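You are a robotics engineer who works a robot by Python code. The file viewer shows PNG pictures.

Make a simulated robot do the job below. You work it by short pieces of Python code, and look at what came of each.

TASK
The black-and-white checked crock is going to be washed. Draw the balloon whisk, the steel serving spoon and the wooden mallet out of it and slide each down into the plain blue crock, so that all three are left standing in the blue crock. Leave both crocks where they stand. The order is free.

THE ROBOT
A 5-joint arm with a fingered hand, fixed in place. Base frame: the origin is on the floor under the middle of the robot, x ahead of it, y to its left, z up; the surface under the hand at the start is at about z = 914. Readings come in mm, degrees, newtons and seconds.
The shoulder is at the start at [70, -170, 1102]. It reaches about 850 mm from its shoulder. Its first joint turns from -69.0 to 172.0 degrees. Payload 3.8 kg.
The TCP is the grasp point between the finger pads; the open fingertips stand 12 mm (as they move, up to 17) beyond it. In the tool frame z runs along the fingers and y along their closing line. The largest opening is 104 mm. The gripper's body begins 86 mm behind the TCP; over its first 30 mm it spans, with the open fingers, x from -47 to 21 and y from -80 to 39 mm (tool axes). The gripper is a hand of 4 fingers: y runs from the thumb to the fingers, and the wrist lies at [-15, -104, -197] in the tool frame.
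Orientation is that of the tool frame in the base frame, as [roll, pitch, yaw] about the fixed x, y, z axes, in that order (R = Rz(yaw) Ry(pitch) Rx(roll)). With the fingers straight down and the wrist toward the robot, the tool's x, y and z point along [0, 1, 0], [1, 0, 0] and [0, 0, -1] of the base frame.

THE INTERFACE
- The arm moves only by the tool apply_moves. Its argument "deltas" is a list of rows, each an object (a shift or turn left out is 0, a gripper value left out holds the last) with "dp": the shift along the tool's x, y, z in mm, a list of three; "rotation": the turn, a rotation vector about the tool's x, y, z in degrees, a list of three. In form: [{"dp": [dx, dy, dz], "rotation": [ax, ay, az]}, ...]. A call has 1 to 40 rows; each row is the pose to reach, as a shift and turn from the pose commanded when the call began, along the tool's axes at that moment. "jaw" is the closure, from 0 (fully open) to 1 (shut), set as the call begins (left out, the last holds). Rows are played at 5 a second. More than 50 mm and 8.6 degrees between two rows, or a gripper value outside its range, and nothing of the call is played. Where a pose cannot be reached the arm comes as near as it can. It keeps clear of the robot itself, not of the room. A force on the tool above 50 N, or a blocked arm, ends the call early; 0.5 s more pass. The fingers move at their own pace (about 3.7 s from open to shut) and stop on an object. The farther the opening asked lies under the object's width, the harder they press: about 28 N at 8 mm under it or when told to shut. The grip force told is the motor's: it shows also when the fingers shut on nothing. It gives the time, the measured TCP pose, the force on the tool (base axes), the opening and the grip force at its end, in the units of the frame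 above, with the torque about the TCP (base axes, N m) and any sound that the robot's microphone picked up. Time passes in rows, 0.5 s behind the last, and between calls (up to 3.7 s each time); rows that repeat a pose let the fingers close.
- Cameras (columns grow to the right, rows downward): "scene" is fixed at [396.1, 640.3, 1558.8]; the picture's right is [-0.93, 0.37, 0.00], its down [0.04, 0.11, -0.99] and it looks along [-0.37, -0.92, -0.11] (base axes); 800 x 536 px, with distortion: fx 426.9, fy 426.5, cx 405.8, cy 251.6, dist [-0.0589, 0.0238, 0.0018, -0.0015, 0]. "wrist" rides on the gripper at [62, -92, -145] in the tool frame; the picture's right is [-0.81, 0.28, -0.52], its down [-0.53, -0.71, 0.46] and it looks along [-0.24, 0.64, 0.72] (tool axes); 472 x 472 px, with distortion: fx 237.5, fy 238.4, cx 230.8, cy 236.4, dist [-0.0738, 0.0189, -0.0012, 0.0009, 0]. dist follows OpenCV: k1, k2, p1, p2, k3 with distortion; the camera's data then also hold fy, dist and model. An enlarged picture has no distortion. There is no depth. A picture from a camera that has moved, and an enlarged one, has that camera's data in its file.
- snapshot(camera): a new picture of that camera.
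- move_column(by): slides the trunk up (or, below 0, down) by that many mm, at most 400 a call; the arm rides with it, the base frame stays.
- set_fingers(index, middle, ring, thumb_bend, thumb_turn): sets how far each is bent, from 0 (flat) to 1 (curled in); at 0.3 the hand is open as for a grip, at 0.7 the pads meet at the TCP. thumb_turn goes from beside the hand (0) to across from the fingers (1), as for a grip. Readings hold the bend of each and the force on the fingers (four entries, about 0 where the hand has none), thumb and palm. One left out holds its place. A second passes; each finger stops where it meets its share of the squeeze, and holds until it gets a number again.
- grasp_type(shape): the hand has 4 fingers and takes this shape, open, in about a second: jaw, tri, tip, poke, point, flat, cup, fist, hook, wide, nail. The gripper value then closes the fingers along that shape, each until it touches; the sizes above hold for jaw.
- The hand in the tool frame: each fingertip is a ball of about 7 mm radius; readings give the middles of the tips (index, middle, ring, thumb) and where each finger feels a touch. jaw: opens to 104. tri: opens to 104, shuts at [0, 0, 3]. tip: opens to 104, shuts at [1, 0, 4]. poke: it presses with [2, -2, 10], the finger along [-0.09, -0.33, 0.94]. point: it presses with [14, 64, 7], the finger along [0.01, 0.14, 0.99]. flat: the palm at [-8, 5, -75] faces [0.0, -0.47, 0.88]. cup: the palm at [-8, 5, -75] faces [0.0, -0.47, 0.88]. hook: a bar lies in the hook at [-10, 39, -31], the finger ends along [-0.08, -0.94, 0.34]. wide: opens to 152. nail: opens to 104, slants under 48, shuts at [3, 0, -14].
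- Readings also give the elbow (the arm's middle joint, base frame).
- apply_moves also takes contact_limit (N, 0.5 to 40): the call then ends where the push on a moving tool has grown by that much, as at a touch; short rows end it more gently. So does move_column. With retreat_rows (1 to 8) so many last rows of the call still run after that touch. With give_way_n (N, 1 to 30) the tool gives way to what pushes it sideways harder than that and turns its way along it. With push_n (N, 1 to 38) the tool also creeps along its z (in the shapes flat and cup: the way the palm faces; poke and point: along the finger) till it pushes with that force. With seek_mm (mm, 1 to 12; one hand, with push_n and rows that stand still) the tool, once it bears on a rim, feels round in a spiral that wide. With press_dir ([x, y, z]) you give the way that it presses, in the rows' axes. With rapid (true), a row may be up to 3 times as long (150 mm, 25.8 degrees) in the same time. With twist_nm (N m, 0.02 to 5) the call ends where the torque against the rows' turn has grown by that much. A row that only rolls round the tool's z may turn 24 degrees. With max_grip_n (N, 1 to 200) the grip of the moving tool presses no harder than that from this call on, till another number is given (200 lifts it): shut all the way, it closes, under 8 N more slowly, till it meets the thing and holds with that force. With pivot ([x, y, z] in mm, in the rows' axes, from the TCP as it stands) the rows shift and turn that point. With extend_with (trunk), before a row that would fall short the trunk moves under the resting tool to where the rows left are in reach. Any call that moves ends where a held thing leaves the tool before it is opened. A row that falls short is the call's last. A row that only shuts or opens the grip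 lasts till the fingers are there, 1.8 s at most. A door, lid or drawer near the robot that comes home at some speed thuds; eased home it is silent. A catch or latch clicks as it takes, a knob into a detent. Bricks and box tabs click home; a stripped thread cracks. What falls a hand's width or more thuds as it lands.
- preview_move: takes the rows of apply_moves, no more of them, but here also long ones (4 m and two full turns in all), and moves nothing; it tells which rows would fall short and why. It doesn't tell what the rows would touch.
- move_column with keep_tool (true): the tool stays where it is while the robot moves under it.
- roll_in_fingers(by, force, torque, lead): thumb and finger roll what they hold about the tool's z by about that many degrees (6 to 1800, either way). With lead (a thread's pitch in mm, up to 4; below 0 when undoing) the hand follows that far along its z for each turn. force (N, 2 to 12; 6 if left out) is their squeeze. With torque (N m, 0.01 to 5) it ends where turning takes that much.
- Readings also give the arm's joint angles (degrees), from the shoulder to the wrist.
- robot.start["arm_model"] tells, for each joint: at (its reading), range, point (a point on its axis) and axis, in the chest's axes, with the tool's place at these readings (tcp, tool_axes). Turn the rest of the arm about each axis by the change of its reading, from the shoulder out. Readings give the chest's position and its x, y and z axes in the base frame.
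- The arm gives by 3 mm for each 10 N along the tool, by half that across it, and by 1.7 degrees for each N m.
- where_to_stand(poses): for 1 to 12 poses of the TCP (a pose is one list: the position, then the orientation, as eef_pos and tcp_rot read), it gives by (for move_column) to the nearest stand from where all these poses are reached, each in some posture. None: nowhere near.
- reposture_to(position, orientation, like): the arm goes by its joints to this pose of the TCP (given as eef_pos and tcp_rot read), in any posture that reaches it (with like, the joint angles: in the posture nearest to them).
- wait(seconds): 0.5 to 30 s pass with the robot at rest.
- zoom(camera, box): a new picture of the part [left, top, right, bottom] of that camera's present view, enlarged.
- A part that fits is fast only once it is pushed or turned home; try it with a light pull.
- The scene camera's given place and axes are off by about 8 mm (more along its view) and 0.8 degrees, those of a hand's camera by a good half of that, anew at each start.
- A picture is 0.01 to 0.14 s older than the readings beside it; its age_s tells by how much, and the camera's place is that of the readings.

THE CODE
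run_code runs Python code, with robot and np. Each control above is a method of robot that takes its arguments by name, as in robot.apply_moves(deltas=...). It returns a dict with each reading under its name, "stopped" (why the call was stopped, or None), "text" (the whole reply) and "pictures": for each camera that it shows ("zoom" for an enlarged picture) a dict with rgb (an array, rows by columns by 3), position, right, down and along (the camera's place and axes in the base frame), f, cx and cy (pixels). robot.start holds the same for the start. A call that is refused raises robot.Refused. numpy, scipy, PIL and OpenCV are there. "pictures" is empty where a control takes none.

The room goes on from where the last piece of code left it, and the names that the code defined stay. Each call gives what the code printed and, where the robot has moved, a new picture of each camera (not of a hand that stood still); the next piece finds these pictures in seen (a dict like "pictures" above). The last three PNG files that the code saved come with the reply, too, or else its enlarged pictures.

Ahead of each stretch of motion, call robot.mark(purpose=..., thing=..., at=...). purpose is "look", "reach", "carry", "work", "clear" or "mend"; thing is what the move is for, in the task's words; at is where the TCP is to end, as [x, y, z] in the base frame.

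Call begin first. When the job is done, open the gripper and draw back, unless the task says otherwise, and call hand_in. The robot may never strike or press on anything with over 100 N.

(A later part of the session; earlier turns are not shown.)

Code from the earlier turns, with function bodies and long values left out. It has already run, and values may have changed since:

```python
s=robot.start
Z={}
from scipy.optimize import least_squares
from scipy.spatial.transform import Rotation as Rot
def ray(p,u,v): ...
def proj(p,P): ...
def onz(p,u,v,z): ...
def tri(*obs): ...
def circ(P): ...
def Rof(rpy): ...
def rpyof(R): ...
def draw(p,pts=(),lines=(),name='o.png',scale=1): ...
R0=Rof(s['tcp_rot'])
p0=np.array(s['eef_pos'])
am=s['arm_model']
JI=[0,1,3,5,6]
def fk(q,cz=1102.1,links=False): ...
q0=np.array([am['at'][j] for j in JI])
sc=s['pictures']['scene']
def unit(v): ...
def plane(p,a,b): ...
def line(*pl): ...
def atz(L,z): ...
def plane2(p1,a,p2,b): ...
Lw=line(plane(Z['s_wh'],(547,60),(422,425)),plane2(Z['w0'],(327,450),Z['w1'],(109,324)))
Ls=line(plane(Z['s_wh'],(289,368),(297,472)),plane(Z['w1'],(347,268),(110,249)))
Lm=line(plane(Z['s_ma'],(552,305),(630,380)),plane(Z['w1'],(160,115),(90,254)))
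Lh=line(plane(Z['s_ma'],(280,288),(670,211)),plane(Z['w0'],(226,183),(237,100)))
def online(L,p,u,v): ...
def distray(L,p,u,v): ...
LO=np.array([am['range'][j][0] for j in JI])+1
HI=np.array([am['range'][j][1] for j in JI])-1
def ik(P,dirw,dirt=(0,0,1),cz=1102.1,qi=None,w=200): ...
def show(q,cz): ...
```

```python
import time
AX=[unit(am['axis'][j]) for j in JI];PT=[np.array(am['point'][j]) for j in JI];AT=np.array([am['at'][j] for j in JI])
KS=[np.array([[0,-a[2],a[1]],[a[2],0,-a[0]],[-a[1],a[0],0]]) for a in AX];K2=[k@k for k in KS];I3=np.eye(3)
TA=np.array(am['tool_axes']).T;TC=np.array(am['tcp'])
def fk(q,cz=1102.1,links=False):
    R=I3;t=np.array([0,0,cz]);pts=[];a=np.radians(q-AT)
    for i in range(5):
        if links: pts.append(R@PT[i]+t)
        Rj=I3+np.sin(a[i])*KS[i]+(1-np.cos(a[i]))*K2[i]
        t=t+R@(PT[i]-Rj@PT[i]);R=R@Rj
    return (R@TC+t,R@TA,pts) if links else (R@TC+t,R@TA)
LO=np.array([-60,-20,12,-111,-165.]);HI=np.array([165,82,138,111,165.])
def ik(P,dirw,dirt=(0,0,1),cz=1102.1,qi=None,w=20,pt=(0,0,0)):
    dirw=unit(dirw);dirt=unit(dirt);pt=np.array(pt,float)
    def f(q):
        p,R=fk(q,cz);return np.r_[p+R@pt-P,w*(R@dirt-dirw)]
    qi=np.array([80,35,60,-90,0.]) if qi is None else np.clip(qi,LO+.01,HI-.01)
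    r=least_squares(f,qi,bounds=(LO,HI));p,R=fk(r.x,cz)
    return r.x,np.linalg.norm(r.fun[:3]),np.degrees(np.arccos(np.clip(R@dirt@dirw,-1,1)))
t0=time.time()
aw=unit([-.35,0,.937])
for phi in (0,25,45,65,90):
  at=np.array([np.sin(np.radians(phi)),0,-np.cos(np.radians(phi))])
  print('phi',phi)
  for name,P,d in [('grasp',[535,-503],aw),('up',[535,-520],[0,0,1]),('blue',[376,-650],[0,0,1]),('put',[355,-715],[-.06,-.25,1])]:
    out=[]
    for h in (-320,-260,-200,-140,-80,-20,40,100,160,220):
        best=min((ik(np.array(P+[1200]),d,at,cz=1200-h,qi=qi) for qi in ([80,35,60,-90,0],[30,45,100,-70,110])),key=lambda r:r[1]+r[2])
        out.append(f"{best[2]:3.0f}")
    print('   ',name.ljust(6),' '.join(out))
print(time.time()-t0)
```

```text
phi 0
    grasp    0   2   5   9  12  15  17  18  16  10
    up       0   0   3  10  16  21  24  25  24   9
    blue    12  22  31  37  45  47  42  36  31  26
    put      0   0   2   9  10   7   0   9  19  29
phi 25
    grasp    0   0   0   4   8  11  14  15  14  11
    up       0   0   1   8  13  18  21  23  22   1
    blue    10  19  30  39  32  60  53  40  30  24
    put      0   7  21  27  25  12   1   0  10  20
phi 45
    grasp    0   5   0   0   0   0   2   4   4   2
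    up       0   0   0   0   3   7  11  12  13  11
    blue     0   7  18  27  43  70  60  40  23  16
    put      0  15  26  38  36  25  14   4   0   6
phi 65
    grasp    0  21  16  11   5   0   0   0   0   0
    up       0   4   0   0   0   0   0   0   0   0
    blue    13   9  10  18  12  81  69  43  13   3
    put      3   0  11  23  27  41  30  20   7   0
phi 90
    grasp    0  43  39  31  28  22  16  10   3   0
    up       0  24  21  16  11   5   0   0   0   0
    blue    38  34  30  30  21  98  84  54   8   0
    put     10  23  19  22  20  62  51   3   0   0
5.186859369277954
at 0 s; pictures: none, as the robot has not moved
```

```python
CB=np.array([376,-630.]);CC=np.array([603,-525.])
def ikz(P,dirw,dirt,qi,pt=(0,0,0),w=20):
    dirw=unit(dirw);dirt=unit(dirt);pt=np.array(pt,float)
    def f(q):
        p,R=fk(q,0);return np.r_[(p+R@pt-P)[:2],w*(R@dirt-dirw)]
    r=least_squares(f,np.clip(qi,LO+.01,HI-.01),bounds=(LO,HI));p,R=fk(r.x,0)
    return r.x,P[2]-(p+R@pt)[2],np.degrees(np.arccos(np.clip(R@dirt@dirw,-1,1)))+np.linalg.norm(r.fun[:2])
def lean(psi,t): 
    psi,t=np.radians([psi,t]);return np.array([np.cos(psi)*np.sin(t),np.sin(psi)*np.sin(t),np.cos(t)])
def place(psi,t,L,rr=63):
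    a=lean(psi,t);u=unit(a[:2]);rb=rr-138*np.tan(np.radians(t));B=np.r_[CB+rb*u,922];return B+L*a,a,B
aw=unit([-.34,-.08,.937]);Gw=np.array([534,-504,1160.])
for at in ([0,.34,-.94],[.2,.3,-.94],[.35,.25,-.9],[-.15,.35,-.9],[0,.5,-.87]):
    print('at',at)
    q,cz,e=ikz(Gw,aw,at,[80,35,80,-100,20]);print('  grasp',round(e),round(cz),show(q,cz))
    for psi in (-140,-120,-100,-80,-50,-20,10,40,70,100):
        G,a,B=place(psi,14,254)
        q,cz,e=ikz(G,a,at,[90,55,50,-100,0]);print('  ',psi,round(e),round(cz),show(q,cz))
```

```text
0.85  0.23] z [ 0.3  -0.08 -0.95] elbow [ 212. -469. 1081.] wrist [ 209. -610. 1329.]
   -100 0 1027 q [ 110.   60.   52. -106.   -9.] yaz -54 y [ 0.57 -0.8   0.18] z [ 0.25 -0.04 -0.97] elbow [ 217. -465. 1112.] wrist [ 239. -637. 1338.]
   -80 0 1060 q [ 104.   59.   50. -104.   -8.] yaz -54 y [ 0.58 -0.8   0.13] z [ 0.17 -0.04 -0.99] elbow [ 231. -461. 1130.] wrist [ 286. -637. 1348.]
   -50 0 1086 q [  97.   56.   52. -103.   -8.] yaz -50 y [ 0.64 -0.76  0.1 ] z [ 0.07 -0.08 -0.99] elbow [ 256. -450. 1137.] wrist [ 342. -614. 1354.]
   -20 0 1061 q [ 100.   51.   53. -106.  -17.] yaz -37 y [ 0.79 -0.6   0.11] z [ 0.04 -0.13 -0.99] elbow [ 276. -433. 1126.] wrist [ 361. -584. 1353.]
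   10 0 1001 q [ 112.   46.   49. -111.  -32.] yaz -20 y [ 0.93 -0.33  0.14] z [ 0.08 -0.17 -0.98] elbow [ 280. -412. 1116.] wrist [ 345. -561. 1350.]
   40 0 952 q [ 137.   42.   19. -111.  -54.] yaz 10 y [0.98 0.17 0.14] z [ 0.16 -0.1  -0.98] elbow [ 221. -398. 1155.] wrist [ 315. -584. 1350.]
   70 4 886 q [ 150.   40.   12. -111.  -58.] yaz 19 y [0.91 0.31 0.27] z [ 0.31 -0.11 -0.94] elbow [ 173. -388. 1126.] wrist [ 254. -571. 1330.]
   100 6 834 q [ 159.   40.   12. -111.  -58.] yaz 20 y [0.86 0.31 0.4 ] z [ 0.46 -0.11 -0.88] elbow [ 135. -386. 1089.] wrist [ 184. -566. 1304.]
at [0.2, 0.3, -0.94]
  grasp 0 942 q [  92.   38.   86. -111.   32.] yaz -66 y [ 0.38 -0.84  0.38] z [ 0.63 -0.07 -0.77] elbow [ 335. -380.  983.] wrist [ 360. -410. 1265.]
   -140 0 936 q [ 136.   58.   44. -111.  -15.] yaz -47 y [ 0.65 -0.69  0.32] z [ 0.52  0.1  -0.85] elbow [ 173. -457. 1087.] wrist [ 128. -646. 1296.]
   -120 0 981 q [ 124.   60.   48. -109.   -6.] yaz -57 y [ 0.54 -0.82  0.2 ] z [ 0.45  0.08 -0.89] elbow [ 193. -464. 1099.] wrist [ 175. -648. 1317.]
   -100 0 1022 q [ 115.   61.   47. -106.   -1.] yaz -60 y [ 0.49 -0.86  0.12] z [ 0.37  0.09 -0.92] elbow [ 208. -465. 1120.] wrist [ 224. -653. 1333.]
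   -80 0 1054 q [ 109.   60.   45. -103.    1.] yaz -60 y [ 0.49 -0.87  0.07] z [ 0.29  0.08 -0.95] elbow [ 223. -462. 1138.] wrist [ 271. -652. 1345.]
   -50 0 1079 q [ 101.   56.   48. -103.    1.] yaz -57 y [ 0.54 -0.84  0.06] z [ 0.18  0.05 -0.98] elbow [ 250. -451. 1145.] wrist [ 330. -628. 1353.]
   -20 0 1062 q [ 101.   52.   51. -106.   -5.] yaz -48 y [ 0.67 -0.74  0.09] z [ 0.13 -0.   -0.99] elbow [ 271. -436. 1131.] wrist [ 355. -593. 1354.]
   10 0 1006 q [ 112.   46.   46. -111.  -20.] yaz -30 y [ 0.86 -0.49  0.12] z [ 0.12 -0.02 -0.99] elbow [ 275. -415. 1123.] wrist [ 343. -572. 1351.]
   40 0 966 q [ 136.   43.   19. -111.  -42.] yaz -1 y [ 0.99 -0.01  0.12] z [ 0.12  0.04 -0.99] elbow [ 221. -403. 1163.] wrist [ 318. -594. 1351.]
   70 5 895 q [ 150.   41.   12. -111.  -46.] yaz 8 y [0.95 0.13 0.28] z [ 0.28  0.03 -0.96] elbow [ 173. -393. 1130.] wrist [ 255. -580. 1329.]
   100 7 841 q [ 159.   41.   12. -111.  -45.] yaz 8 y [0.9  0.13 0.42] z [ 0.42  0.03 -0.91] elbow [ 135. -391. 1092.] wrist [ 185. -576. 1303.]
at [0.35, 0.25, -0.9]
  grasp 0 923 q [  95.   38.   84. -111.   41.] yaz -72 y [ 0.29 -0.91  0.3 ] z [ 0.71 -0.   -0.71] elbow [ 334. -379.  977.] wrist [ 354. -415. 1259.]
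   -140 0 935 q [ 137.   58.   43. -111.   -6.] yaz -53 y [ 0.58 -0.78  0.24] z [ 0.59  0.19 -0.79] elbow [ 168. -459. 1086.] wrist [ 122. -653. 1290.]
   -120 0 976 q [ 127.   60.   45. -109.    3.] yaz -62 y [ 0.47 -0.87  0.13] z [ 0.54  0.17 -0.83] elbow [ 186. -465. 1100.] wrist [ 166. -657. 1310.]
   -100 0 1016 q [ 118.   61.   45. -106.    8.] yaz -66 y [ 0.41 -0.91  0.05] z [ 0.47  0.16 -0.87] elbow [ 202. -466. 1119.] wrist [ 214. -661. 1327.]
   -80 0 1048 q [ 110.   60.   45. -104.   11.] yaz -68 y [ 0.38 -0.93  0.01] z [ 0.39  0.14 -0.91] elbow [ 220. -463. 1135.] wrist [ 263. -656. 1341.]
   -50 0 1070 q [ 104.   56.   45. -103.   10.] yaz -64 y [ 0.44 -0.9   0.02] z [ 0.28  0.12 -0.95] elbow [ 245. -452. 1145.] wrist [ 319. -636. 1350.]
   -20 0 1059 q [ 101.   52.   52. -107.    6.] yaz -57 y [ 0.54 -0.84  0.06] z [ 0.21  0.07 -0.97] elbow [ 268. -438. 1128.] wrist [ 349. -595. 1351.]
   10 0 1005 q [ 113.   47.   45. -111.  -10.] yaz -38 y [ 0.78 -0.62  0.09] z [ 0.18  0.09 -0.98] elbow [ 271. -418. 1124.] wrist [ 338. -579. 1349.]
   40 0 969 q [ 135.   44.   19. -111.  -31.] yaz -10 y [ 0.98 -0.17  0.1 ] z [ 0.13  0.16 -0.98] elbow [ 221. -406. 1162.] wrist [ 315. -600. 1349.]
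   70 5 899 q [ 149.   42.   12. -111.  -35.] yaz -2 y [ 0.97 -0.03  0.26] z [ 0.26  0.15 -0.95] elbow [ 173. -397. 1131.] wrist [ 255. -587. 1327.]
   100 7 845 q [ 159.   42.   12. -111.  -35.] yaz -2 y [ 0.91 -0.02  0.41] z [ 0.41  0.15 -0.9 ] elbow [ 135. -395. 1092.] wrist [ 185. -583. 1301.]
at [-0.15, 0.35, -0.9]
  grasp 0 954 q [  90.   38.   89. -108.    8.] yaz -46 y [ 0.59 -0.6   0.54] z [ 0.49 -0.27 -0.83] elbow [ 338. -378.  982.] wrist [ 367. -399. 1265.]
   -140 0 927 q [ 131.   56.   53. -111.  -32.] yaz -34 y [ 0.75 -0.5   0.43] z [ 0.41 -0.17 -0.9 ] elbow [ 194. -452. 1072.] wrist [ 141. -615. 1300.]
   -120 0 1006 q [ 105.   62.   65. -111.  -12.] yaz -55 y [ 0.55 -0.79  0.27] z [ 0.21 -0.18 -0.96] elbow [ 216. -469. 1075.] wrist [ 220. -599. 1329.]
   -100 0 1036 q [ 102.   61.   58. -107.  -12.] yaz -52 y [ 0.6  -0.78  0.2 ] z [ 0.15 -0.15 -0.98] elbow [ 224. -466. 1101.] wrist [ 257. -618. 1340.]
   -80 0 1063 q [  99.   59.   55. -104.  -14.] yaz -49 y [ 0.65 -0.75  0.16] z [ 0.08 -0.14 -0.99] elbow [ 237. -461. 1120.] wrist [ 297. -623. 1347.]
   -50 0 1086 q [  94.   56.   55. -103.  -16.] yaz -43 y [ 0.72 -0.68  0.12] z [-0.   -0.18 -0.98] elbow [ 259. -450. 1128.] wrist [ 349. -602. 1352.]
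   -20 0 1056 q [  98.   50.   56. -106.  -26.] yaz -30 y [ 0.86 -0.5   0.13] z [ 0.   -0.24 -0.97] elbow [ 279. -431. 1117.] wrist [ 363. -573. 1350.]
   10 0 993 q [ 111.   45.   52. -111.  -40.] yaz -13 y [ 0.97 -0.22  0.14] z [ 0.08 -0.29 -0.96] elbow [ 285. -409. 1105.] wrist [ 345. -549. 1346.]
   40 0 934 q [ 137.   41.   22. -111.  -61.] yaz 16 y [0.95 0.27 0.14] z [ 0.21 -0.22 -0.95] elbow [ 224. -392. 1141.] wrist [ 308. -571. 1346.]
   70 3 877 q [ 151.   39.   12. -111.  -67.] yaz 27 y [0.87 0.44 0.24] z [ 0.36 -0.21 -0.91] elbow [ 171. -384. 1122.] wrist [ 252. -564. 1328.]
   100 4 827 q [ 160.   39.   12. -111.  -67.] yaz 28 y [0.82 0.44 0.36] z [ 0.49 -0.21 -0.85] elbow [ 134. -382. 1086.] wrist [ 183. -559. 1303.]
at [0, 0.5, -0.87]
  grasp 0 908 q [  92.   38.   90. -102.   16.] yaz -55 y [ 0.44 -0.63  0.64] z [ 0.64 -0.27 -0.71] elbow [ 337. -377.  946.] wrist [ 352. -395. 1230.]
   -140 0 927 q [ 113.   60.   73. -110.   -7.] yaz -62 y [ 0.41 -0.78  0.47] z [ 0.45 -0.27 -0.85] elbow [ 215. -463. 1021.] wrist [ 164. -561. 1284.]
   -120 0 960 q [ 109.   61.   67. -107.   -5.] yaz -62 y [ 0.43 -0.81  0.39] z [ 0.39 -0.23 -0.89] elbow [ 217. -466. 1043.] wrist [ 198. -586. 1301.]
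   -100 0 983 q [ 109.   60.   59. -103.   -8.] yaz -58 y [ 0.5  -0.79  0.34] z [ 0.34 -0.18 -0.92] elbow [ 223. -462. 1068.] wrist [ 229. -609. 1312.]
   -80 0 1013 q [ 104.   58.   58. -101.   -7.] yaz -56 y [ 0.54 -0.79  0.3 ] z [ 0.26 -0.18 -0.95] elbow [ 235. -459. 1084.] wrist [ 272. -610. 1323.]
   -50 0 1039 q [  96.   56.   60. -101.   -7.] yaz -51 y [ 0.6  -0.75  0.27] z [ 0.17 -0.22 -0.96] elbow [ 257. -449. 1090.] wrist [ 326. -588. 1330.]
   -20 0 1011 q [ 101.   50.   59. -103.  -17.] yaz -38 y [ 0.75 -0.59  0.29] z [ 0.17 -0.25 -0.95] elbow [ 277. -430. 1083.] wrist [ 339. -562. 1328.]
   10 0 965 q [ 107.   45.   62. -108.  -25.] yaz -27 y [ 0.84 -0.43  0.33] z [ 0.21 -0.3  -0.93] elbow [ 290. -411. 1062.] wrist [ 328. -524. 1321.]
   40 0 886 q [ 126.   40.   48. -111.  -39.] yaz -9 y [ 0.92 -0.14  0.36] z [ 0.32 -0.26 -0.91] elbow [ 264. -386. 1063.] wrist [ 283. -520. 1314.]
   70 0 826 q [ 142.   37.   34. -111.  -47.] yaz 4 y [0.9  0.07 0.42] z [ 0.42 -0.22 -0.88] elbow [ 213. -373. 1059.] wrist [ 228. -523. 1301.]
   100 0 783 q [ 150.   36.   33. -111.  -48.] yaz 6 y [0.84 0.09 0.53] z [ 0.53 -0.22 -0.82] elbow [ 180. -371. 1036.] wrist [ 166. -521. 1278.]
at 0 s; pictures: none, as the robot has not moved
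```

```python
def atv(phi,yt):
    phi,yt=np.radians([phi,yt]);return np.array([np.sin(phi)*np.cos(yt),np.sin(yt),-np.cos(phi)*np.cos(yt)])
EN=unit([1,-1.02]);EP=np.array([389,-421.])
def edge_clear(P):
    d=(P[:2]-EP)@EN;h=P[2]-914
    return h if d>0 else np.hypot(d,max(h,0))
Gw=np.array([541,-502,1142.])
for phi,yt in ((50,10),(65,0),(65,12),(80,0),(80,12)):
    at=atv(phi,yt);print('at',phi,yt)
    for cz in (950,1025,1102):
        q,e1,e=ik(Gw,aw,at,cz,[80,35,80,-100,70]);print('  grasp',round(e),cz,show(q,cz),round(edge_clear(fk(q,cz,1)[2][2])))
    for psi in (-130,-90,-50):
        G,a,B=place(psi,14,235)
        for cz in (1100,1075,1050,1025,1000,975,950,925,900,875):
            q,e1,e=ik(G,a,at,cz,[130,55,50,-100,40])
            if e+e1<1: print('  ',psi,cz,show(q,cz),round(edge_clear(fk(q,cz,1)[2][2])));break
print(onz(sc,312,386,914),onz(sc,300,378,950),onz(sc,333,325,1070))
```

```text
at 50 10
  grasp 0 950 q [  74.   44.  104. -107.   86.] yaz -96 y [-0.1  -0.99  0.06] z [ 0.93 -0.12 -0.35] elbow [ 314. -404.  911.] wrist [ 363. -375. 1190.] 65
  grasp 0 1025 q [  59.   48.  112. -107.   99.] yaz -101 y [-0.19 -0.98  0.03] z [ 0.91 -0.19 -0.36] elbow [ 280. -422.  933.] wrist [ 375. -362. 1195.] 78
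  grasp 0 1102 q [  43.   52.  118. -105.  113.] yaz -104 y [-0.24 -0.97  0.01] z [ 0.9  -0.23 -0.37] elbow [ 235. -437.  970.] wrist [ 383. -354. 1199.] 112
   -130 900 q [160.  61.  14. -97.   9.] yaz -54 y [ 0.58 -0.81  0.12] z [ 0.76  0.48 -0.44] elbow [  98. -465. 1067.] wrist [ 106. -711. 1211.] 230
   -90 975 q [  96.   63.   70. -109.   57.] yaz -104 y [-0.25 -0.97 -0.06] z [ 0.71 -0.14 -0.69] elbow [ 221. -471. 1021.] wrist [ 251. -584. 1281.] 135
   -50 1000 q [  93.   58.   67. -106.   51.] yaz -97 y [-0.12 -0.99  0.01] z [ 0.63 -0.08 -0.77] elbow [ 246. -458. 1038.] wrist [ 306. -575. 1291.] 144
at 65 0
  grasp 0 950 q [  68.   46.  109. -103.  109.] yaz -100 y [-0.17 -0.97 -0.15] z [ 0.98 -0.16 -0.11] elbow [ 301. -412.  889.] wrist [ 364. -367. 1164.] 68
  grasp 0 1025 q [  53.   50.  116. -103.  122.] yaz -104 y [-0.24 -0.96 -0.17] z [ 0.97 -0.22 -0.12] elbow [ 260. -431.  917.] wrist [ 373. -356. 1168.] 83
  grasp 0 1102 q [ 36.  56. 120. -98. 137.] yaz -105 y [-0.26 -0.95 -0.18] z [ 0.96 -0.24 -0.12] elbow [ 206. -450.  964.] wrist [ 377. -352. 1170.] 119
   -90 950 q [  94.   63.   74. -108.   77.] yaz -115 y [-0.41 -0.89 -0.22] z [ 0.83 -0.25 -0.5 ] elbow [ 221. -472.  992.] wrist [ 249. -567. 1259.] 112
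   -50 975 q [  91.   59.   72. -106.   71.] yaz -108 y [-0.31 -0.94 -0.13] z [ 0.78 -0.18 -0.6 ] elbow [ 245. -460. 1007.] wrist [ 301. -557. 1269.] 118
at 65 12
  grasp 0 950 q [ 62.  49. 112. -95. 104.] yaz -99 y [-0.16 -0.98  0.08] z [ 0.98 -0.17 -0.1 ] elbow [ 279. -427.  872.] wrist [ 362. -367. 1138.] 73
  grasp 0 1025 q [ 45.  57. 119. -92. 120.] yaz -101 y [-0.19 -0.98  0.07] z [ 0.97 -0.2  -0.1 ] elbow [ 223. -453.  913.] wrist [ 367. -361. 1141.] 94
  grasp 0 1102 q [ 23.  68. 122. -84. 142.] yaz -100 y [-0.16 -0.98  0.08] z [ 0.98 -0.17 -0.1 ] elbow [ 146. -484.  996.] wrist [ 363. -366. 1139.] 150
   -90 975 q [  77.   68.   85. -106.   83.] yaz -122 y [-0.53 -0.85  0.  ] z [ 0.72 -0.45 -0.54] elbow [ 199. -485.  975.] wrist [ 283. -535. 1243.] 107
   -50 975 q [  82.   61.   80. -102.   69.] yaz -109 y [-0.33 -0.94  0.09] z [ 0.73 -0.31 -0.6 ] elbow [ 236. -467.  981.] wrist [ 311. -534. 1248.] 100
at 80 0
  grasp 0 950 q [ 55.  53. 114. -89. 128.] yaz -98 y [-0.14 -0.98 -0.13] z [ 0.98 -0.16  0.16] elbow [ 257. -439.  857.] wrist [ 365. -367. 1110.] 80
  grasp 0 1025 q [ 36.  63. 120. -84. 148.] yaz -98 y [-0.13 -0.98 -0.13] z [ 0.98 -0.15  0.16] elbow [ 185. -471.  915.] wrist [ 365. -367. 1110.] 107
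  grasp 4 1102 q [ 18.  71. 123. -80. 165.] yaz -97 y [-0.12 -0.98 -0.16] z [ 0.99 -0.14  0.1 ] elbow [ 131. -491. 1008.] wrist [ 361. -370. 1125.] 161
   -90 925 q [  84.   66.   84. -103.   95.] yaz -123 y [-0.53 -0.83 -0.21] z [ 0.84 -0.46 -0.29] elbow [ 211. -479.  940.] wrist [ 263. -533. 1215.] 87
   -50 950 q [  81.   62.   83. -101.   89.] yaz -117 y [-0.45 -0.89 -0.1 ] z [ 0.84 -0.38 -0.39] elbow [ 233. -468.  953.] wrist [ 308. -523. 1223.] 85
at 80 12
  grasp 0 950 q [ 47.  60. 116. -77. 129.] yaz -97 y [-0.12 -0.99  0.09] z [ 0.98 -0.1   0.17] elbow [ 214. -464.  856.] wrist [ 362. -380. 1085.] 92
  grasp 2 1025 q [ 19.  82. 120. -70. 162.] yaz -93 y [-0.06 -0.99  0.09] z [ 0.99 -0.05  0.14] elbow [ 113. -506.  990.] wrist [ 354. -391. 1090.] 153
  grasp 9 1102 q [ 11.  80. 123. -76. 165.] yaz -96 y [-0.1  -0.99  0.01] z [ 0.99 -0.1   0.02] elbow [ 111. -504. 1049.] wrist [ 356. -378. 1122.] 192
   -90 950 q [  67.   73.   92. -100.  100.] yaz -128 y [-0.62 -0.78  0.02] z [ 0.74 -0.59 -0.32] elbow [ 175. -493.  938.] wrist [ 291. -514. 1197.] 101
   -50 975 q [ 65.  68.  92. -96.  93.] yaz -121 y [-0.51 -0.85  0.13] z [ 0.76 -0.51 -0.4 ] elbow [ 198. -484.  947.] wrist [ 327. -504. 1200.] 95
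[ 166.357 -817.469  914.   ] [ 207.026 -817.568  950.   ] [   44.308 -1014.397  1070.   ]
at 0 s; pictures: none, as the robot has not moved
```

```python
for phi,yt in ((42,12),(50,12)):
    at=atv(phi,yt);print('at',phi,yt)
    q=[43,52,118,-105,113]
    for G,a in [(Gw,aw),(Gw+50*aw,aw),(Gw+100*aw,aw),(Gw+100*aw+[0,-10,60],aw),(Gw+100*aw+[0,-20,100],aw),(np.array([430,-600,1335]),lean(-150,18)),(np.array([380,-660,1330]),lean(-130,16))]:
        q,e1,e=ik(G,a,at,1102,q);print('  ',G.round(),round(e1),round(e),show(q,1102),(fk(q)[1]@at).round(2))
    for psi in (-130,-120,-110,-100):
        G,a,B=place(psi,14,238)
        for cz in (970,940,915):
            q,e1,e=ik(G,a,at,cz,[130,55,50,-100,40])
            print('  ',psi,cz,round(e+e1),show(q,cz),round(edge_clear(fk(q,cz,1)[2][2])))
```

```text
at 42 12
   [ 541. -502. 1142.] 0 0 q [  48.   50.  115. -109.  101.] yaz -102 y [-0.21 -0.98  0.06] z [ 0.85 -0.21 -0.49] elbow [ 253. -428.  977.] wrist [ 388. -357. 1218.] [-0.34 -0.08  0.94]
   [ 524. -506. 1189.] 0 3 q [  55.   51.  115. -111.   96.] yaz -102 y [-0.21 -0.97  0.1 ] z [ 0.86 -0.23 -0.46] elbow [ 263. -432. 1001.] wrist [ 370. -359. 1255.] [-0.36 -0.04  0.93]
   [ 507. -510. 1236.] 0 6 q [  61.   52.  115. -111.   90.] yaz -102 y [-0.2  -0.97  0.16] z [ 0.87 -0.25 -0.42] elbow [ 269. -435. 1024.] wrist [ 349. -361. 1288.] [-0.39  0.02  0.92]
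   [ 507. -520. 1296.] 0 4 q [  75.   47.  106. -111.   78.] yaz -97 y [-0.12 -0.98  0.15] z [ 0.88 -0.18 -0.44] elbow [ 300. -419. 1073.] wrist [ 339. -384. 1353.] [-0.37 -0.02  0.93]
   [ 507. -530. 1336.] 0 0 q [  87.   44.   96. -111.   69.] yaz -93 y [-0.05 -0.99  0.12] z [ 0.88 -0.1  -0.47] elbow [ 314. -407. 1117.] wrist [ 332. -408. 1402.] [-0.34 -0.08  0.94]
   [ 430 -600 1335] 0 11 q [  85.   56.   98. -111.   69.] yaz -104 y [-0.24 -0.96  0.16] z [ 0.83 -0.29 -0.47] elbow [ 262. -451. 1115.] wrist [ 283. -444. 1399.] [-0.33  0.02  0.95]
   [ 380 -660 1330] 1 10 q [  93.   60.   86. -111.   57.] yaz -103 y [-0.23 -0.96  0.12] z [ 0.76 -0.26 -0.59] elbow [ 236. -465. 1141.] wrist [ 245. -508. 1422.] [-0.21 -0.04  0.98]
   -130 970 4 q [ 157.   64.   12. -101.   -4.] yaz -45 y [ 0.7  -0.7   0.15] z [ 0.63  0.51 -0.58] elbow [  99. -476. 1117.] wrist [ 118. -732. 1241.] 261
   -130 940 0 q [159.  63.  13. -99.  -2.] yaz -48 y [ 0.66 -0.73  0.18] z [ 0.68  0.48 -0.55] elbow [  97. -471. 1096.] wrist [ 112. -723. 1230.] 248
   -130 915 0 q [ 155.   60.   19. -101.    4.] yaz -53 y [ 0.6  -0.79  0.16] z [ 0.71  0.43 -0.55] elbow [ 114. -464. 1081.] wrist [ 112. -705. 1233.] 232
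   -120 970 1 q [155.  64.  12. -98.  -1.] yaz -49 y [ 0.66 -0.75  0.12] z [ 0.66  0.49 -0.58] elbow [ 105. -475. 1117.] wrist [ 129. -730. 1242.] 259
   -120 940 0 q [153.  62.  17. -99.   4.] yaz -53 y [ 0.6  -0.79  0.12] z [ 0.7   0.44 -0.57] elbow [ 116. -468. 1097.] wrist [ 127. -715. 1240.] 242
   -120 915 0 q [ 147.   59.   27. -101.   10.] yaz -60 y [ 0.49 -0.86  0.09] z [ 0.73  0.36 -0.58] elbow [ 140. -461. 1077.] wrist [ 130. -690. 1246.] 218
   -110 970 0 q [152.  63.  13. -96.   2.] yaz -52 y [ 0.61 -0.79  0.08] z [ 0.67  0.46 -0.58] elbow [ 115. -473. 1119.] wrist [ 144. -725. 1248.] 257
   -110 940 0 q [ 114.   61.   60. -109.   37.] yaz -89 y [ 0.02 -1.   -0.02] z [ 0.73  0.03 -0.68] elbow [ 209. -466. 1034.] wrist [ 190. -612. 1278.] 152
   -110 915 1 q [ 133.   58.   41. -103.   21.] yaz -72 y [ 0.3  -0.95  0.03] z [ 0.75  0.22 -0.62] elbow [ 179. -459. 1058.] wrist [ 158. -658. 1261.] 188
   -100 970 0 q [ 104.   62.   64. -109.   43.] yaz -95 y [-0.09 -1.   -0.03] z [ 0.68 -0.04 -0.73] elbow [ 216. -470. 1038.] wrist [ 224. -603. 1290.] 151
   -100 940 0 q [ 124.   59.   46. -104.   27.] yaz -78 y [ 0.21 -0.98 -0.02] z [ 0.72  0.17 -0.68] elbow [ 198. -461. 1062.] wrist [ 188. -648. 1277.] 182
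   -100 915 4 q [ 132.   58.   39. -100.   22.] yaz -73 y [ 0.29 -0.96  0.04] z [ 0.75  0.2  -0.62] elbow [ 184. -457. 1059.] wrist [ 173. -658. 1260.] 187
at 50 12
   [ 541. -502. 1142.] 0 0 q [  42.   53.  118. -103.  112.] yaz -103 y [-0.23 -0.97  0.06] z [ 0.9  -0.23 -0.36] elbow [ 228. -441.  970.] wrist [ 381. -354. 1194.] [-0.34 -0.08  0.94]
   [ 524. -506. 1189.] 0 0 q [  51.   52.  117. -109.  105.] yaz -104 y [-0.25 -0.97  0.05] z [ 0.9  -0.25 -0.37] elbow [ 251. -437.  995.] wrist [ 367. -355. 1242.] [-0.34 -0.08  0.94]
   [ 507. -510. 1236.] 0 2 q [  59.   52.  116. -111.   98.] yaz -104 y [-0.24 -0.97  0.07] z [ 0.9  -0.25 -0.35] elbow [ 265. -437. 1021.] wrist [ 349. -359. 1283.] [-0.35 -0.06  0.93]
   [ 507. -520. 1296.] 0 0 q [  73.   48.  107. -110.   86.] yaz -100 y [-0.18 -0.98  0.07] z [ 0.91 -0.19 -0.36] elbow [ 296. -422. 1066.] wrist [ 339. -380. 1344.] [-0.34 -0.08  0.94]
   [ 507. -530. 1336.] 0 0 q [  82.   46.  101. -108.   79.] yaz -97 y [-0.13 -0.99  0.09] z [ 0.93 -0.15 -0.35] elbow [ 307. -414. 1097.] wrist [ 332. -398. 1381.] [-0.34 -0.08  0.94]
   [ 430 -600 1335] 0 7 q [  83.   57.   99. -111.   78.] yaz -108 y [-0.3  -0.95  0.08] z [ 0.86 -0.31 -0.4 ] elbow [ 258. -453. 1108.] wrist [ 286. -439. 1391.] [-0.31 -0.04  0.95]
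   [ 380 -660 1330] 0 7 q [  89.   62.   89. -111.   68.] yaz -110 y [-0.34 -0.94  0.06] z [ 0.8  -0.32 -0.51] elbow [ 231. -469. 1130.] wrist [ 250. -498. 1413.] [-0.2  -0.09  0.98]
   -130 970 9 q [ 157.   65.   12. -102.    1.] yaz -47 y [ 0.68 -0.73  0.07] z [ 0.65  0.55 -0.53] elbow [  98. -477. 1115.] wrist [ 117. -733. 1238.] 259
   -130 940 5 q [160.  63.  12. -99.   4.] yaz -50 y [ 0.64 -0.76  0.11] z [ 0.7   0.52 -0.49] elbow [  95. -472. 1094.] wrist [ 111. -725. 1225.] 247
   -130 915 2 q [162.  62.  12. -97.   6.] yaz -52 y [ 0.61 -0.78  0.14] z [ 0.74  0.5  -0.45] elbow [  93. -468. 1077.] wrist [ 107. -718. 1214.] 238
   -120 970 7 q [155.  64.  12. -99.   5.] yaz -51 y [ 0.63 -0.78  0.04] z [ 0.68  0.52 -0.52] elbow [ 104. -476. 1116.] wrist [ 128. -731. 1239.] 258
   -120 940 3 q [158.  63.  12. -96.   7.] yaz -53 y [ 0.6  -0.8   0.08] z [ 0.73  0.49 -0.48] elbow [ 101. -471. 1095.] wrist [ 122. -724. 1226.] 245
   -120 915 0 q [159.  61.  13. -95.   9.] yaz -56 y [ 0.56 -0.82  0.11] z [ 0.76  0.46 -0.45] elbow [ 102. -467. 1078.] wrist [ 119. -715. 1218.] 235
   -110 970 5 q [153.  64.  12. -96.   8.] yaz -54 y [ 0.59 -0.81  0.02] z [ 0.69  0.49 -0.53] elbow [ 112. -474. 1117.] wrist [ 142. -728. 1242.] 256
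   -110 940 1 q [155.  62.  12. -94.  10.] yaz -56 y [ 0.56 -0.83  0.06] z [ 0.74  0.46 -0.48] elbow [ 109. -470. 1096.] wrist [ 136. -721. 1229.] 243
   -110 915 0 q [ 113.   60.   64. -107.   44.] yaz -94 y [-0.07 -1.   -0.03] z [ 0.81 -0.04 -0.59] elbow [ 212. -465. 1009.] wrist [ 186. -598. 1260.] 133
   -100 970 0 q [  94.   64.   74. -109.   59.] yaz -108 y [-0.3  -0.95 -0.03] z [ 0.72 -0.2  -0.67] elbow [ 214. -476. 1010.] wrist [ 242. -572. 1277.] 127
   -100 940 0 q [ 106.   61.   66. -107.   48.] yaz -98 y [-0.13 -0.99 -0.03] z [ 0.77 -0.08 -0.63] elbow [ 218. -467. 1015.] wrist [ 214. -594. 1270.] 133
   -100 915 0 q [ 120.   59.   54. -104.   38.] yaz -87 y [ 0.06 -1.   -0.03] z [ 0.8   0.06 -0.6 ] elbow [ 208. -459. 1029.] wrist [ 188. -623. 1262.] 152
at 0 s; pictures: none, as the robot has not moved
```

```python
from scipy.interpolate import CubicSpline, PchipInterpolator
LO[3]=-112.5
def ony(p,u,v,y):
    o,d=ray(p,u,v);return o+d*(y-o[1])/d[1]
for n,uv,x in [('ik',(222,335),10),('ipip',(192,417),16),('idip',(176,460),14),('mpip',(157,403),-2),('tb',(343,310),0),('t1',(375,375),0),('t2',(402,430),9),('palm',(285,325),-5),('disc',(413,215),-15)]:
    print(n,(R0.T@(ony(Z['s_hand'],*uv,p0[1]+x)-p0)).round())
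def cur(r): return np.array(r['eef_pos']),Rof(r['tcp_rot']),np.array([r['joint angles'][j] for j in JI]),r['chest position'][2]
def rows_from(poses,P,R):
    return [{'dp':[float(x) for x in R.T@(p-P)],'rotation':[float(x) for x in Rot.from_matrix(R.T@r).as_rotvec(degrees=True)]} for p,r in poses]
def jpath(Q,cz,v=30,w=7,ease=True):
    Q=np.array(Q);F=[fk(q,cz) for q in Q]
    def cost(a,b): return max(np.linalg.norm(a[0]-b[0])/v,np.degrees(Rot.from_matrix(a[1].T@b[1]).magnitude())/w)
    t=np.r_[0,np.cumsum([cost(F[i],F[i+1])+1e-3 for i in range(len(Q)-1)])]
    sp=PchipInterpolator(t,Q);tt=np.linspace(0,t[-1],300);FF=[fk(q,cz) for q in sp(tt)]
    c=np.r_[0,np.cumsum([cost(FF[i],FF[i+1]) for i in range(299)])]
    n=int(np.ceil(c[-1]+(2 if ease else 0)));wt=np.ones(n)
    if ease and n>=4: wt[[0,-1]]=.35;wt[[1,-2]]=.7
    return sp(np.interp(np.cumsum(wt)/wt.sum()*c[-1],c,tt))
AT_W=atv(47,11);GT=np.array([-4,0,-5.])
qg,_,e=ik(Gw,aw,AT_W,1102.1,[43,52,118,-105,113],pt=GT)
qp,_,e2=ik(Gw+100*aw+[8,0,0],aw,AT_W,1102.1,qg,pt=GT)
qm,_,e3=ik(np.array([515,-490,1305.]),aw,atv(35,12),1102.1,qp,pt=GT)
print(e,e2,e3)
QQ=jpath([q0,qm,qp],1102.1)
for q in QQ:
    p,R=fk(q);print(p.round(),(p+R@[-28,59,0]).round(),show(q,1102.1))
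rows=rows_from([fk(q) for q in QQ],p0,R0)
print(robot.preview_move(deltas=rows)['text'])
```

```text
ik [ 10.  27. -80.]
ipip [ 16.  42. -38.]
idip [ 14.  51. -15.]
mpip [ -2.  62. -43.]
tb [ -0. -27. -88.]
t1 [ -0. -40. -50.]
t2 [  9. -53. -20.]
palm [ -5.   2. -81.]
disc [ -15.  -61. -138.]
0.0 0.0 4.795931284890558
[ 615. -317. 1327.] [ 673. -346. 1329.] q [ 127.   15.   15. -103.  -14.] yaz -1 y [ 1.   -0.02  0.03] z [ 0.03  0.   -1.  ] elbow [ 315. -258. 1322.] wrist [ 505. -331. 1522.]
[ 611. -327. 1344.] [ 669. -358. 1349.] q [ 126.   16.   20. -104.  -13.] yaz -3 y [ 1.   -0.05  0.08] z [ 0.08  0.   -1.  ] elbow [ 316. -262. 1319.] wrist [ 490. -337. 1532.]
[ 604. -342. 1367.] [ 659. -376. 1376.] q [ 125.   17.   27. -105.  -11.] yaz -7 y [ 0.98 -0.11  0.17] z [ 0.17  0.01 -0.99] elbow [ 318. -269. 1313.] wrist [ 467. -347. 1544.]
[ 595. -358. 1386.] [ 646. -397. 1398.] q [ 124.   19.   35. -106.   -8.] yaz -11 y [ 0.95 -0.19  0.24] z [ 0.25  0.02 -0.97] elbow [ 322. -277. 1305.] wrist [ 444. -357. 1550.]
[ 586. -374. 1399.] [ 633. -417. 1414.] q [ 122.   20.   42. -107.   -5.] yaz -17 y [ 0.91 -0.27  0.31] z [ 0.33  0.03 -0.94] elbow [ 326. -286. 1295.] wrist [ 423. -365. 1551.]
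[ 577. -388. 1407.] [ 619. -435. 1423.] q [ 119.   22.   49. -108.   -1.] yaz -23 y [ 0.86 -0.36  0.36] z [ 0.4   0.03 -0.92] elbow [ 330. -295. 1283.] wrist [ 404. -372. 1548.]
[ 569. -402. 1410.] [ 606. -453. 1426.] q [ 117.   23.   55. -109.    4.] yaz -29 y [ 0.8  -0.44  0.4 ] z [ 0.46  0.04 -0.89] elbow [ 335. -304. 1270.] wrist [ 389. -377. 1540.]
[ 561. -415. 1408.] [ 593. -469. 1425.] q [ 114.   25.   62. -110.    9.] yaz -36 y [ 0.74 -0.53  0.42] z [ 0.52  0.04 -0.86] elbow [ 339. -313. 1255.] wrist [ 376. -381. 1529.]
[ 555. -426. 1404.] [ 581. -484. 1419.] q [ 111.   27.   68. -110.   14.] yaz -42 y [ 0.67 -0.61  0.43] z [ 0.57  0.04 -0.82] elbow [ 342. -322. 1238.] wrist [ 366. -383. 1516.]
[ 549. -437. 1396.] [ 569. -498. 1409.] q [ 108.   29.   73. -111.   20.] yaz -49 y [ 0.59 -0.69  0.43] z [ 0.62  0.04 -0.79] elbow [ 345. -332. 1220.] wrist [ 358. -385. 1500.]
[ 544. -447. 1387.] [ 558. -510. 1397.] q [ 104.   31.   79. -111.   26.] yaz -56 y [ 0.51 -0.76  0.41] z [ 0.66  0.03 -0.75] elbow [ 347. -342. 1202.] wrist [ 352. -385. 1483.]
[ 539. -456. 1375.] [ 548. -521. 1382.] q [ 100.   32.   84. -112.   33.] yaz -63 y [ 0.42 -0.82  0.39] z [ 0.7   0.02 -0.71] elbow [ 347. -352. 1182.] wrist [ 348. -384. 1465.]
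[ 535. -465. 1361.] [ 539. -530. 1364.] q [  96.   35.   89. -112.   40.] yaz -69 y [ 0.33 -0.87  0.36] z [ 0.74  0.   -0.67] elbow [ 345. -362. 1161.] wrist [ 345. -382. 1445.]
[ 531. -473. 1346.] [ 529. -538. 1345.] q [  92.   37.   93. -112.   47.] yaz -75 y [ 0.24 -0.91  0.33] z [ 0.78 -0.02 -0.63] elbow [ 341. -372. 1139.] wrist [ 344. -380. 1424.]
[ 527. -480. 1329.] [ 520. -545. 1325.] q [  87.   39.   98. -112.   55.] yaz -81 y [ 0.15 -0.95  0.29] z [ 0.81 -0.05 -0.58] elbow [ 335. -383. 1118.] wrist [ 343. -377. 1402.]
[ 523. -487. 1312.] [ 511. -551. 1303.] q [  82.   41.  102. -112.   63.] yaz -87 y [ 0.06 -0.97  0.24] z [ 0.84 -0.08 -0.53] elbow [ 326. -394. 1096.] wrist [ 343. -373. 1379.]
[ 520. -495. 1292.] [ 504. -556. 1279.] q [  76.   44.  106. -112.   72.] yaz -92 y [-0.03 -0.98  0.19] z [ 0.87 -0.12 -0.49] elbow [ 315. -405. 1074.] wrist [ 346. -370. 1355.]
[ 521. -503. 1266.] [ 501. -562. 1248.] q [  70.   46.  109. -112.   82.] yaz -97 y [-0.12 -0.99  0.12] z [ 0.88 -0.16 -0.45] elbow [ 301. -415. 1052.] wrist [ 353. -369. 1328.]
[ 521. -508. 1247.] [ 499. -566. 1226.] q [  66.   48.  110. -112.   89.] yaz -100 y [-0.18 -0.98  0.07] z [ 0.89 -0.19 -0.42] elbow [ 290. -421. 1037.] wrist [ 358. -368. 1309.]
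[ 521. -511. 1237.] [ 498. -568. 1215.] q [  64.   49.  111. -112.   93.] yaz -102 y [-0.2  -0.98  0.05] z [ 0.89 -0.2  -0.41] elbow [ 284. -425. 1031.] wrist [ 361. -368. 1299.]
every row is in reach
fingertips at the last pose, as now bent (base frame): [[514.0, -568.0, 1245.0], [508.0, -568.0, 1229.0], [498.0, -567.0, 1215.0], [534.0, -453.0, 1234.0]]
at 0 s; pictures: scene, wrist
```

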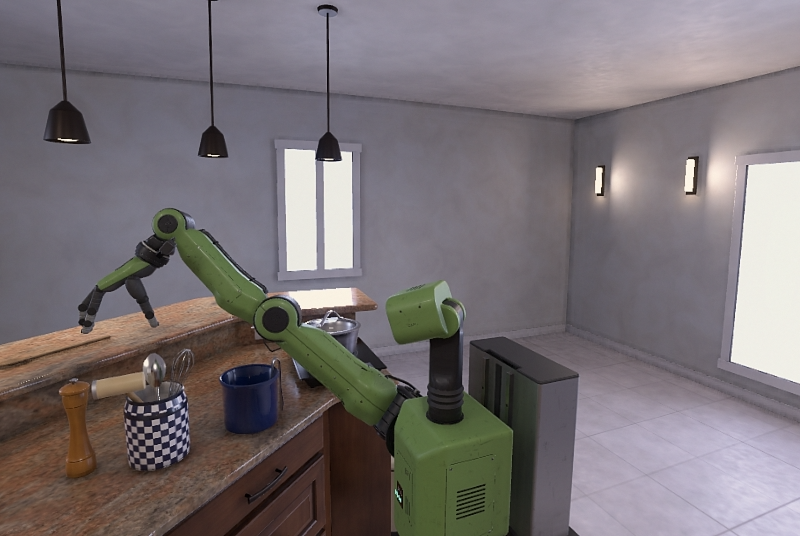

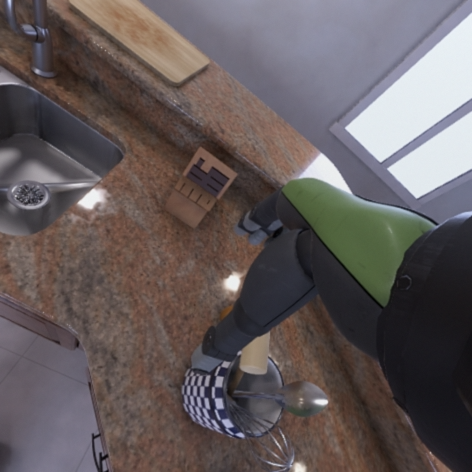

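```python
def cpath(Q,cz,v=30,w=7,ease=(1,1),via=None,pt=(0,0,0),N=60):
    Q=np.array(Q);pt=np.array(pt,float);F=[fk(q,cz) for q in Q]
    def cost(a,b): return max(np.linalg.norm(a[0]-b[0])/v,np.degrees(Rot.from_matrix(a[1].T@b[1]).magnitude())/w)
    t=np.r_[0,np.cumsum([cost(F[i],F[i+1])+1e-3 for i in range(len(Q)-1)])]
    sq=PchipInterpolator(t,Q);PP=[p+R@pt for p,R in F]
    if via is None: sp=PchipInterpolator(t,PP)
    else: sp=PchipInterpolator([0]+[f*t[-1] for f,_ in via]+[t[-1]],[PP[0]]+[np.array(x,float) for _,x in via]+[PP[-1]])
    lo=np.minimum(LO,Q.min(0)-.02);hi=np.maximum(HI,Q.max(0)+.02)
    tt=np.linspace(0,t[-1],N);S=[]
    for x in tt:
        qr=sq(x);pr=sp(x)
        def f(q):
            p,R=fk(q,cz);return np.r_[p+R@pt-pr,.1*(q-qr)]
        S.append(least_squares(f,np.clip(qr,lo+.01,hi-.01),bounds=(lo,hi)).x)
    S=np.array(S);FF=[fk(q,cz) for q in S]
    c=np.r_[0,np.cumsum([max(cost(FF[i],FF[i+1]),np.abs(S[i+1]-S[i]).max()/10) for i in range(N-1)])]
    n=max(1,int(np.ceil(c[-1]+sum(ease)*.95)));wt=np.ones(n)
    if n>=4:
        if ease[0]: wt[:2]=[.35,.7]
        if ease[1]: wt[-2:]=[.7,.35]
    return PchipInterpolator(c+np.arange(N)*1e-9,S)(np.cumsum(wt)/wt.sum()*c[-1])
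last=s
def brief(r):
    print({k:r.get(k) for k in ('time','stopped','eef_pos','tcp_rot','wrist_force','ft_torque','opening','grip_force','bend','finger forces','fingertips','joint angles','chest position')})
    for l in r['text'].split('\n'):
        if l.split(':')[0] not in ('time','eef_pos','tcp_rot','wrist_force','ft_torque','opening','grip_force','bend','finger forces','fingertips','joint angles','chest position','chest axes','elbow','shape','trunk travel left (down, up)'): print('  >',l)
def play(QQ,cz,hold=0,**kw):
    global last
    P,R,q,_=cur(last)
    rows=rows_from([fk(q,cz) for q in QQ],P,R);rows+=[rows[-1]]*hold
    last=robot.apply_moves(deltas=rows,**kw);brief(last)
    P,R,q,c=cur(last);pg,Rg=fk(QQ[-1],cz);pm,Rm=fk(q,c)
    print('err',(P-pg).round(1),Rot.from_matrix(Rg.T@R).as_rotvec(degrees=True).round(1),'model',(P-pm).round(1),Rot.from_matrix(Rm.T@R).as_rotvec(degrees=True).round(1))
    return last
def mark(purpose,thing,P): robot.mark(purpose=purpose,thing=thing,at=[float(x) for x in P])
QQ=cpath([q0,qp],1102.1,via=[(.7,[545,-478,1290])])
for q in QQ:
    p,R=fk(q);print(p.round(),(p+R@[-28,59,0]).round(),(p+R@[0,-59,2]).round(),q.round(),fk(q,links=1)[2][2].round())
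pv=robot.preview_move(deltas=rows_from([fk(q) for q in QQ],p0,R0))['text'];print(pv)
low=min(min((fk(q)[0]+fk(q)[1]@t)[2] for t in ([-28,59,0],[0,-59,2])) for q in QQ)
if 'every row' in pv and low>1210:
    mark('reach','balloon whisk',fk(qg)[0])
    play(QQ,1102.1,jaw=0.12)
```

```text
[ 614. -318. 1319.] [ 672. -348. 1318.] [ 555. -316. 1317.] [ 126.   15.   15. -104.  -13.] [ 316. -259. 1320.]
[ 610. -329. 1319.] [ 666. -363. 1316.] [ 552. -322. 1317.] [ 125.   17.   18. -106.   -9.] [ 319. -266. 1314.]
[ 605. -344. 1318.] [ 657. -383. 1314.] [ 547. -331. 1317.] [ 123.   18.   22. -108.   -4.] [ 323. -276. 1304.]
[ 599. -359. 1317.] [ 647. -403. 1311.] [ 543. -340. 1316.] [ 121.   20.   27. -111.    1.] [ 328. -286. 1292.]
[ 593. -375. 1316.] [ 636. -423. 1307.] [ 539. -351. 1316.] [ 120.   22.   30. -112.    6.] [ 328. -296. 1285.]
[ 585. -394. 1314.] [ 623. -446. 1300.] [ 534. -365. 1316.] [ 121.   24.   29. -112.   11.] [ 320. -309. 1286.]
[ 577. -414. 1310.] [ 610. -467. 1293.] [ 529. -380. 1316.] [ 122.   27.   27. -112.   15.] [ 312. -322. 1287.]
[ 577. -423. 1310.] [ 608. -478. 1294.] [ 530. -388. 1315.] [ 120.   27.   30. -112.   16.] [ 315. -326. 1281.]
[ 583. -433. 1314.] [ 613. -490. 1303.] [ 537. -395. 1313.] [ 116.   28.   39. -112.   17.] [ 327. -327. 1261.]
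[ 587. -437. 1319.] [ 615. -496. 1315.] [ 544. -399. 1310.] [ 110.   28.   52. -112.   17.] [ 343. -328. 1231.]
[ 586. -435. 1320.] [ 612. -494. 1326.] [ 545. -396. 1303.] [ 103.   28.   66. -112.   17.] [ 356. -329. 1197.]
[ 581. -426. 1317.] [ 605. -486. 1331.] [ 543. -389. 1293.] [  96.   28.   79. -112.   17.] [ 364. -330. 1165.]
[ 575. -420. 1311.] [ 597. -479. 1330.] [ 539. -384. 1283.] [  92.   29.   87. -112.   17.] [ 367. -332. 1143.]
[ 571. -429. 1307.] [ 588. -489. 1324.] [ 538. -389. 1279.] [  91.   30.   89. -112.   22.] [ 364. -339. 1135.]
[ 565. -440. 1304.] [ 578. -503. 1317.] [ 537. -395. 1278.] [  89.   32.   91. -112.   28.] [ 359. -349. 1127.]
[ 560. -450. 1301.] [ 567. -515. 1310.] [ 537. -402. 1277.] [  87.   34.   93. -112.   35.] [ 354. -358. 1119.]
[ 555. -460. 1298.] [ 557. -525. 1302.] [ 537. -409. 1275.] [  86.   35.   95. -112.   42.] [ 348. -366. 1111.]
[ 550. -469. 1294.] [ 547. -535. 1294.] [ 537. -415. 1274.] [  84.   37.   97. -112.   49.] [ 342. -375. 1102.]
[ 545. -478. 1290.] [ 537. -543. 1285.] [ 537. -422. 1273.] [  82.   39.   99. -112.   57.] [ 335. -383. 1093.]
[ 540. -487. 1284.] [ 527. -550. 1274.] [ 537. -429. 1270.] [  79.   41.  101. -112.   65.] [ 328. -391. 1082.]
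[ 534. -495. 1273.] [ 518. -557. 1258.] [ 537. -437. 1263.] [  75.   43.  104. -112.   73.] [ 317. -401. 1067.]
[ 528. -503. 1257.] [ 508. -563. 1238.] [ 536. -445. 1251.] [  70.   46.  107. -112.   83.] [ 304. -412. 1051.]
[ 523. -509. 1244.] [ 501. -566. 1222.] [ 535. -451. 1240.] [  66.   48.  110. -112.   89.] [ 292. -420. 1038.]
[ 521. -511. 1237.] [ 498. -568. 1215.] [ 535. -454. 1234.] [  64.   49.  111. -112.   93.] [ 284. -425. 1031.]
every row is in reach
fingertips at the last pose, as now bent (base frame): [[514.0, -568.0, 1245.0], [508.0, -568.0, 1229.0], [498.0, -567.0, 1215.0], [534.0, -453.0, 1234.0]]
Traceback (most recent call last):
  File "code13", line 44, in <module>
    play(QQ,1102.1,jaw=0.12)
    ~~~~^^^^^^^^^^^^^^^^^^^^
  File "code13", line 32, in play
    last=robot.apply_moves(deltas=rows,**kw);brief(last)
Refused: row 11 steps farther than a row can; nothing moved
at 0 s; pictures: scene, wrist
```

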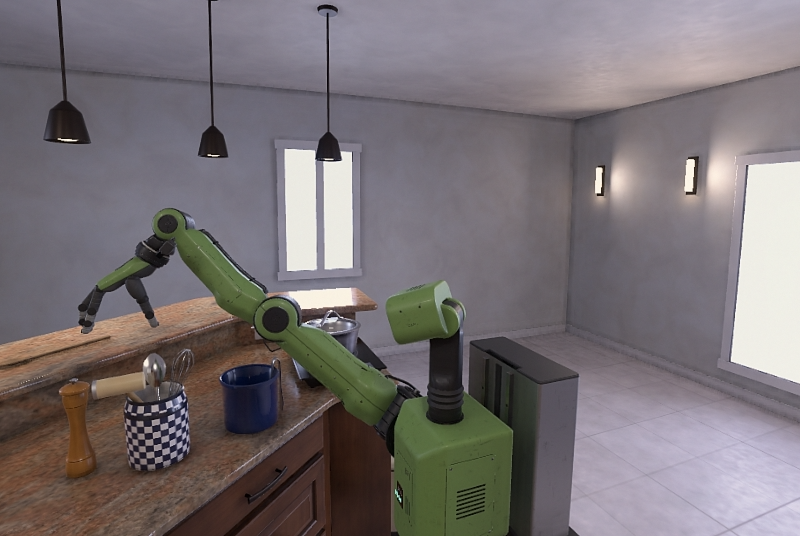

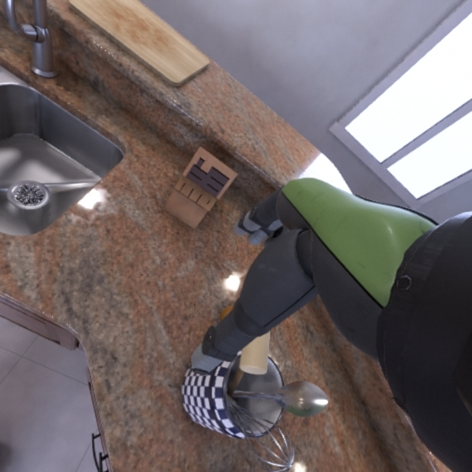

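```python
from scipy.interpolate import BSpline
def resample(S,cz,v=30,w=7,ease=(1,1)):
    def cost(a,b): return max(np.linalg.norm(a[0]-b[0])/v,np.degrees(Rot.from_matrix(a[1].T@b[1]).magnitude())/w)
    N=len(S);FF=[fk(q,cz) for q in S]
    c=np.r_[0,np.cumsum([max(cost(FF[i],FF[i+1]),np.abs(S[i+1]-S[i]).max()/9) for i in range(N-1)])]
    n=max(1,int(np.ceil(c[-1]+sum(ease)*.95)));wt=np.ones(n)
    if n>=4:
        if ease[0]: wt[:2]=[.35,.7]
        if ease[1]: wt[-2:]=[.7,.35]
    return PchipInterpolator(c+np.arange(N)*1e-9,S)(np.cumsum(wt)/wt.sum()*c[-1])
def opath(qa,qb,cz,extra=None,nc=3,N=21,wj=1.0,init=None):
    n=nc+2;k=min(3,n-1);kn=np.r_[[0]*k,np.linspace(0,1,n-k+1),[1]*k];ts=np.linspace(0,1,N)
    Bm=BSpline.design_matrix(ts,kn,k).toarray()
    def f(x):
        C=np.vstack([qa,x.reshape(-1,5),qb]);Q=Bm@C;F=[fk(q,cz) for q in Q]
        P=np.array([a for a,b in F]);R=np.array([b for a,b in F])
        r=[np.diff(P,axis=0).ravel(),3*np.diff(P,2,axis=0).ravel(),80*np.diff(R,axis=0).ravel(),wj*np.diff(Q,axis=0).ravel(),5*np.diff(Q,2,axis=0).ravel()]
        if extra: r+=[np.atleast_1d(extra(t,p,RR)).ravel() for t,p,RR in zip(ts,P,R)]
        return np.concatenate(r)
    x0=np.clip(np.linspace(qa,qb,n)[1:-1] if init is None else init,LO+.1,HI-.1).ravel()
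    r=least_squares(f,x0,bounds=(np.tile(LO,nc),np.tile(HI,nc)),max_nfev=60)
    return BSpline(kn,np.vstack([qa,r.x.reshape(-1,5),qb]),k)(np.linspace(0,1,120))
S=opath(q0,qp,1102.1,extra=lambda t,p,R:[max(0,1275-p[2])*(t<.78)*2])
QQ=resample(S,1102.1)
for q in QQ:
    p,R=fk(q);print(p.round(),(p+R@[-28,59,0]).round(),(p+R@[0,-59,2]).round(),q.round(),fk(q,links=1)[2][2].round())
```

```text
[ 616. -318. 1319.] [ 674. -348. 1318.] [ 557. -316. 1316.] [ 126.   15.   16. -104.  -13.] [ 319. -259. 1317.]
[ 617. -329. 1318.] [ 672. -363. 1318.] [ 558. -322. 1315.] [ 123.   16.   22. -106.  -10.] [ 328. -265. 1303.]
[ 617. -344. 1317.] [ 669. -384. 1317.] [ 560. -331. 1312.] [ 119.   18.   31. -109.   -5.] [ 339. -273. 1283.]
[ 617. -358. 1315.] [ 664. -404. 1317.] [ 562. -340. 1308.] [ 115.   19.   39. -110.    0.] [ 348. -282. 1264.]
[ 616. -372. 1313.] [ 658. -422. 1315.] [ 563. -347. 1304.] [ 111.   21.   46. -111.    5.] [ 355. -290. 1244.]
[ 614. -385. 1311.] [ 651. -438. 1314.] [ 564. -355. 1300.] [ 108.   22.   53. -112.   10.] [ 360. -298. 1225.]
[ 611. -397. 1309.] [ 642. -454. 1312.] [ 565. -362. 1295.] [ 104.   24.   60. -112.   15.] [ 364. -307. 1207.]
[ 606. -409. 1306.] [ 632. -468. 1309.] [ 565. -369. 1291.] [ 101.   25.   67. -112.   21.] [ 366. -315. 1188.]
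[ 601. -420. 1302.] [ 621. -482. 1305.] [ 565. -376. 1286.] [  97.   27.   73. -112.   26.] [ 366. -324. 1170.]
[ 595. -430. 1298.] [ 609. -494. 1299.] [ 564. -383. 1281.] [  94.   29.   78. -112.   32.] [ 364. -334. 1152.]
[ 588. -440. 1293.] [ 596. -505. 1293.] [ 562. -390. 1276.] [  91.   31.   83. -112.   39.] [ 361. -343. 1135.]
[ 580. -450. 1287.] [ 582. -516. 1285.] [ 560. -397. 1271.] [  87.   33.   88. -112.   45.] [ 356. -354. 1118.]
[ 571. -460. 1281.] [ 569. -525. 1275.] [ 557. -405. 1265.] [  84.   35.   93. -112.   52.] [ 349. -364. 1102.]
[ 562. -470. 1273.] [ 554. -534. 1265.] [ 554. -413. 1260.] [  80.   37.   97. -112.   59.] [ 341. -376. 1086.]
[ 553. -480. 1265.] [ 540. -543. 1254.] [ 550. -422. 1254.] [  77.   40.  101. -112.   67.] [ 330. -387. 1071.]
[ 543. -490. 1257.] [ 526. -551. 1242.] [ 546. -432. 1248.] [  73.   43.  105. -112.   75.] [ 317. -399. 1056.]
[ 532. -500. 1248.] [ 512. -560. 1229.] [ 541. -442. 1241.] [  69.   45.  108. -112.   84.] [ 302. -412. 1043.]
[ 525. -508. 1241.] [ 502. -565. 1219.] [ 537. -450. 1236.] [  66.   48.  110. -112.   90.] [ 290. -420. 1034.]
[ 521. -511. 1237.] [ 498. -568. 1215.] [ 535. -454. 1234.] [  64.   49.  111. -112.   93.] [ 284. -425. 1031.]
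at 0 s; pictures: none, as the robot has not moved
```

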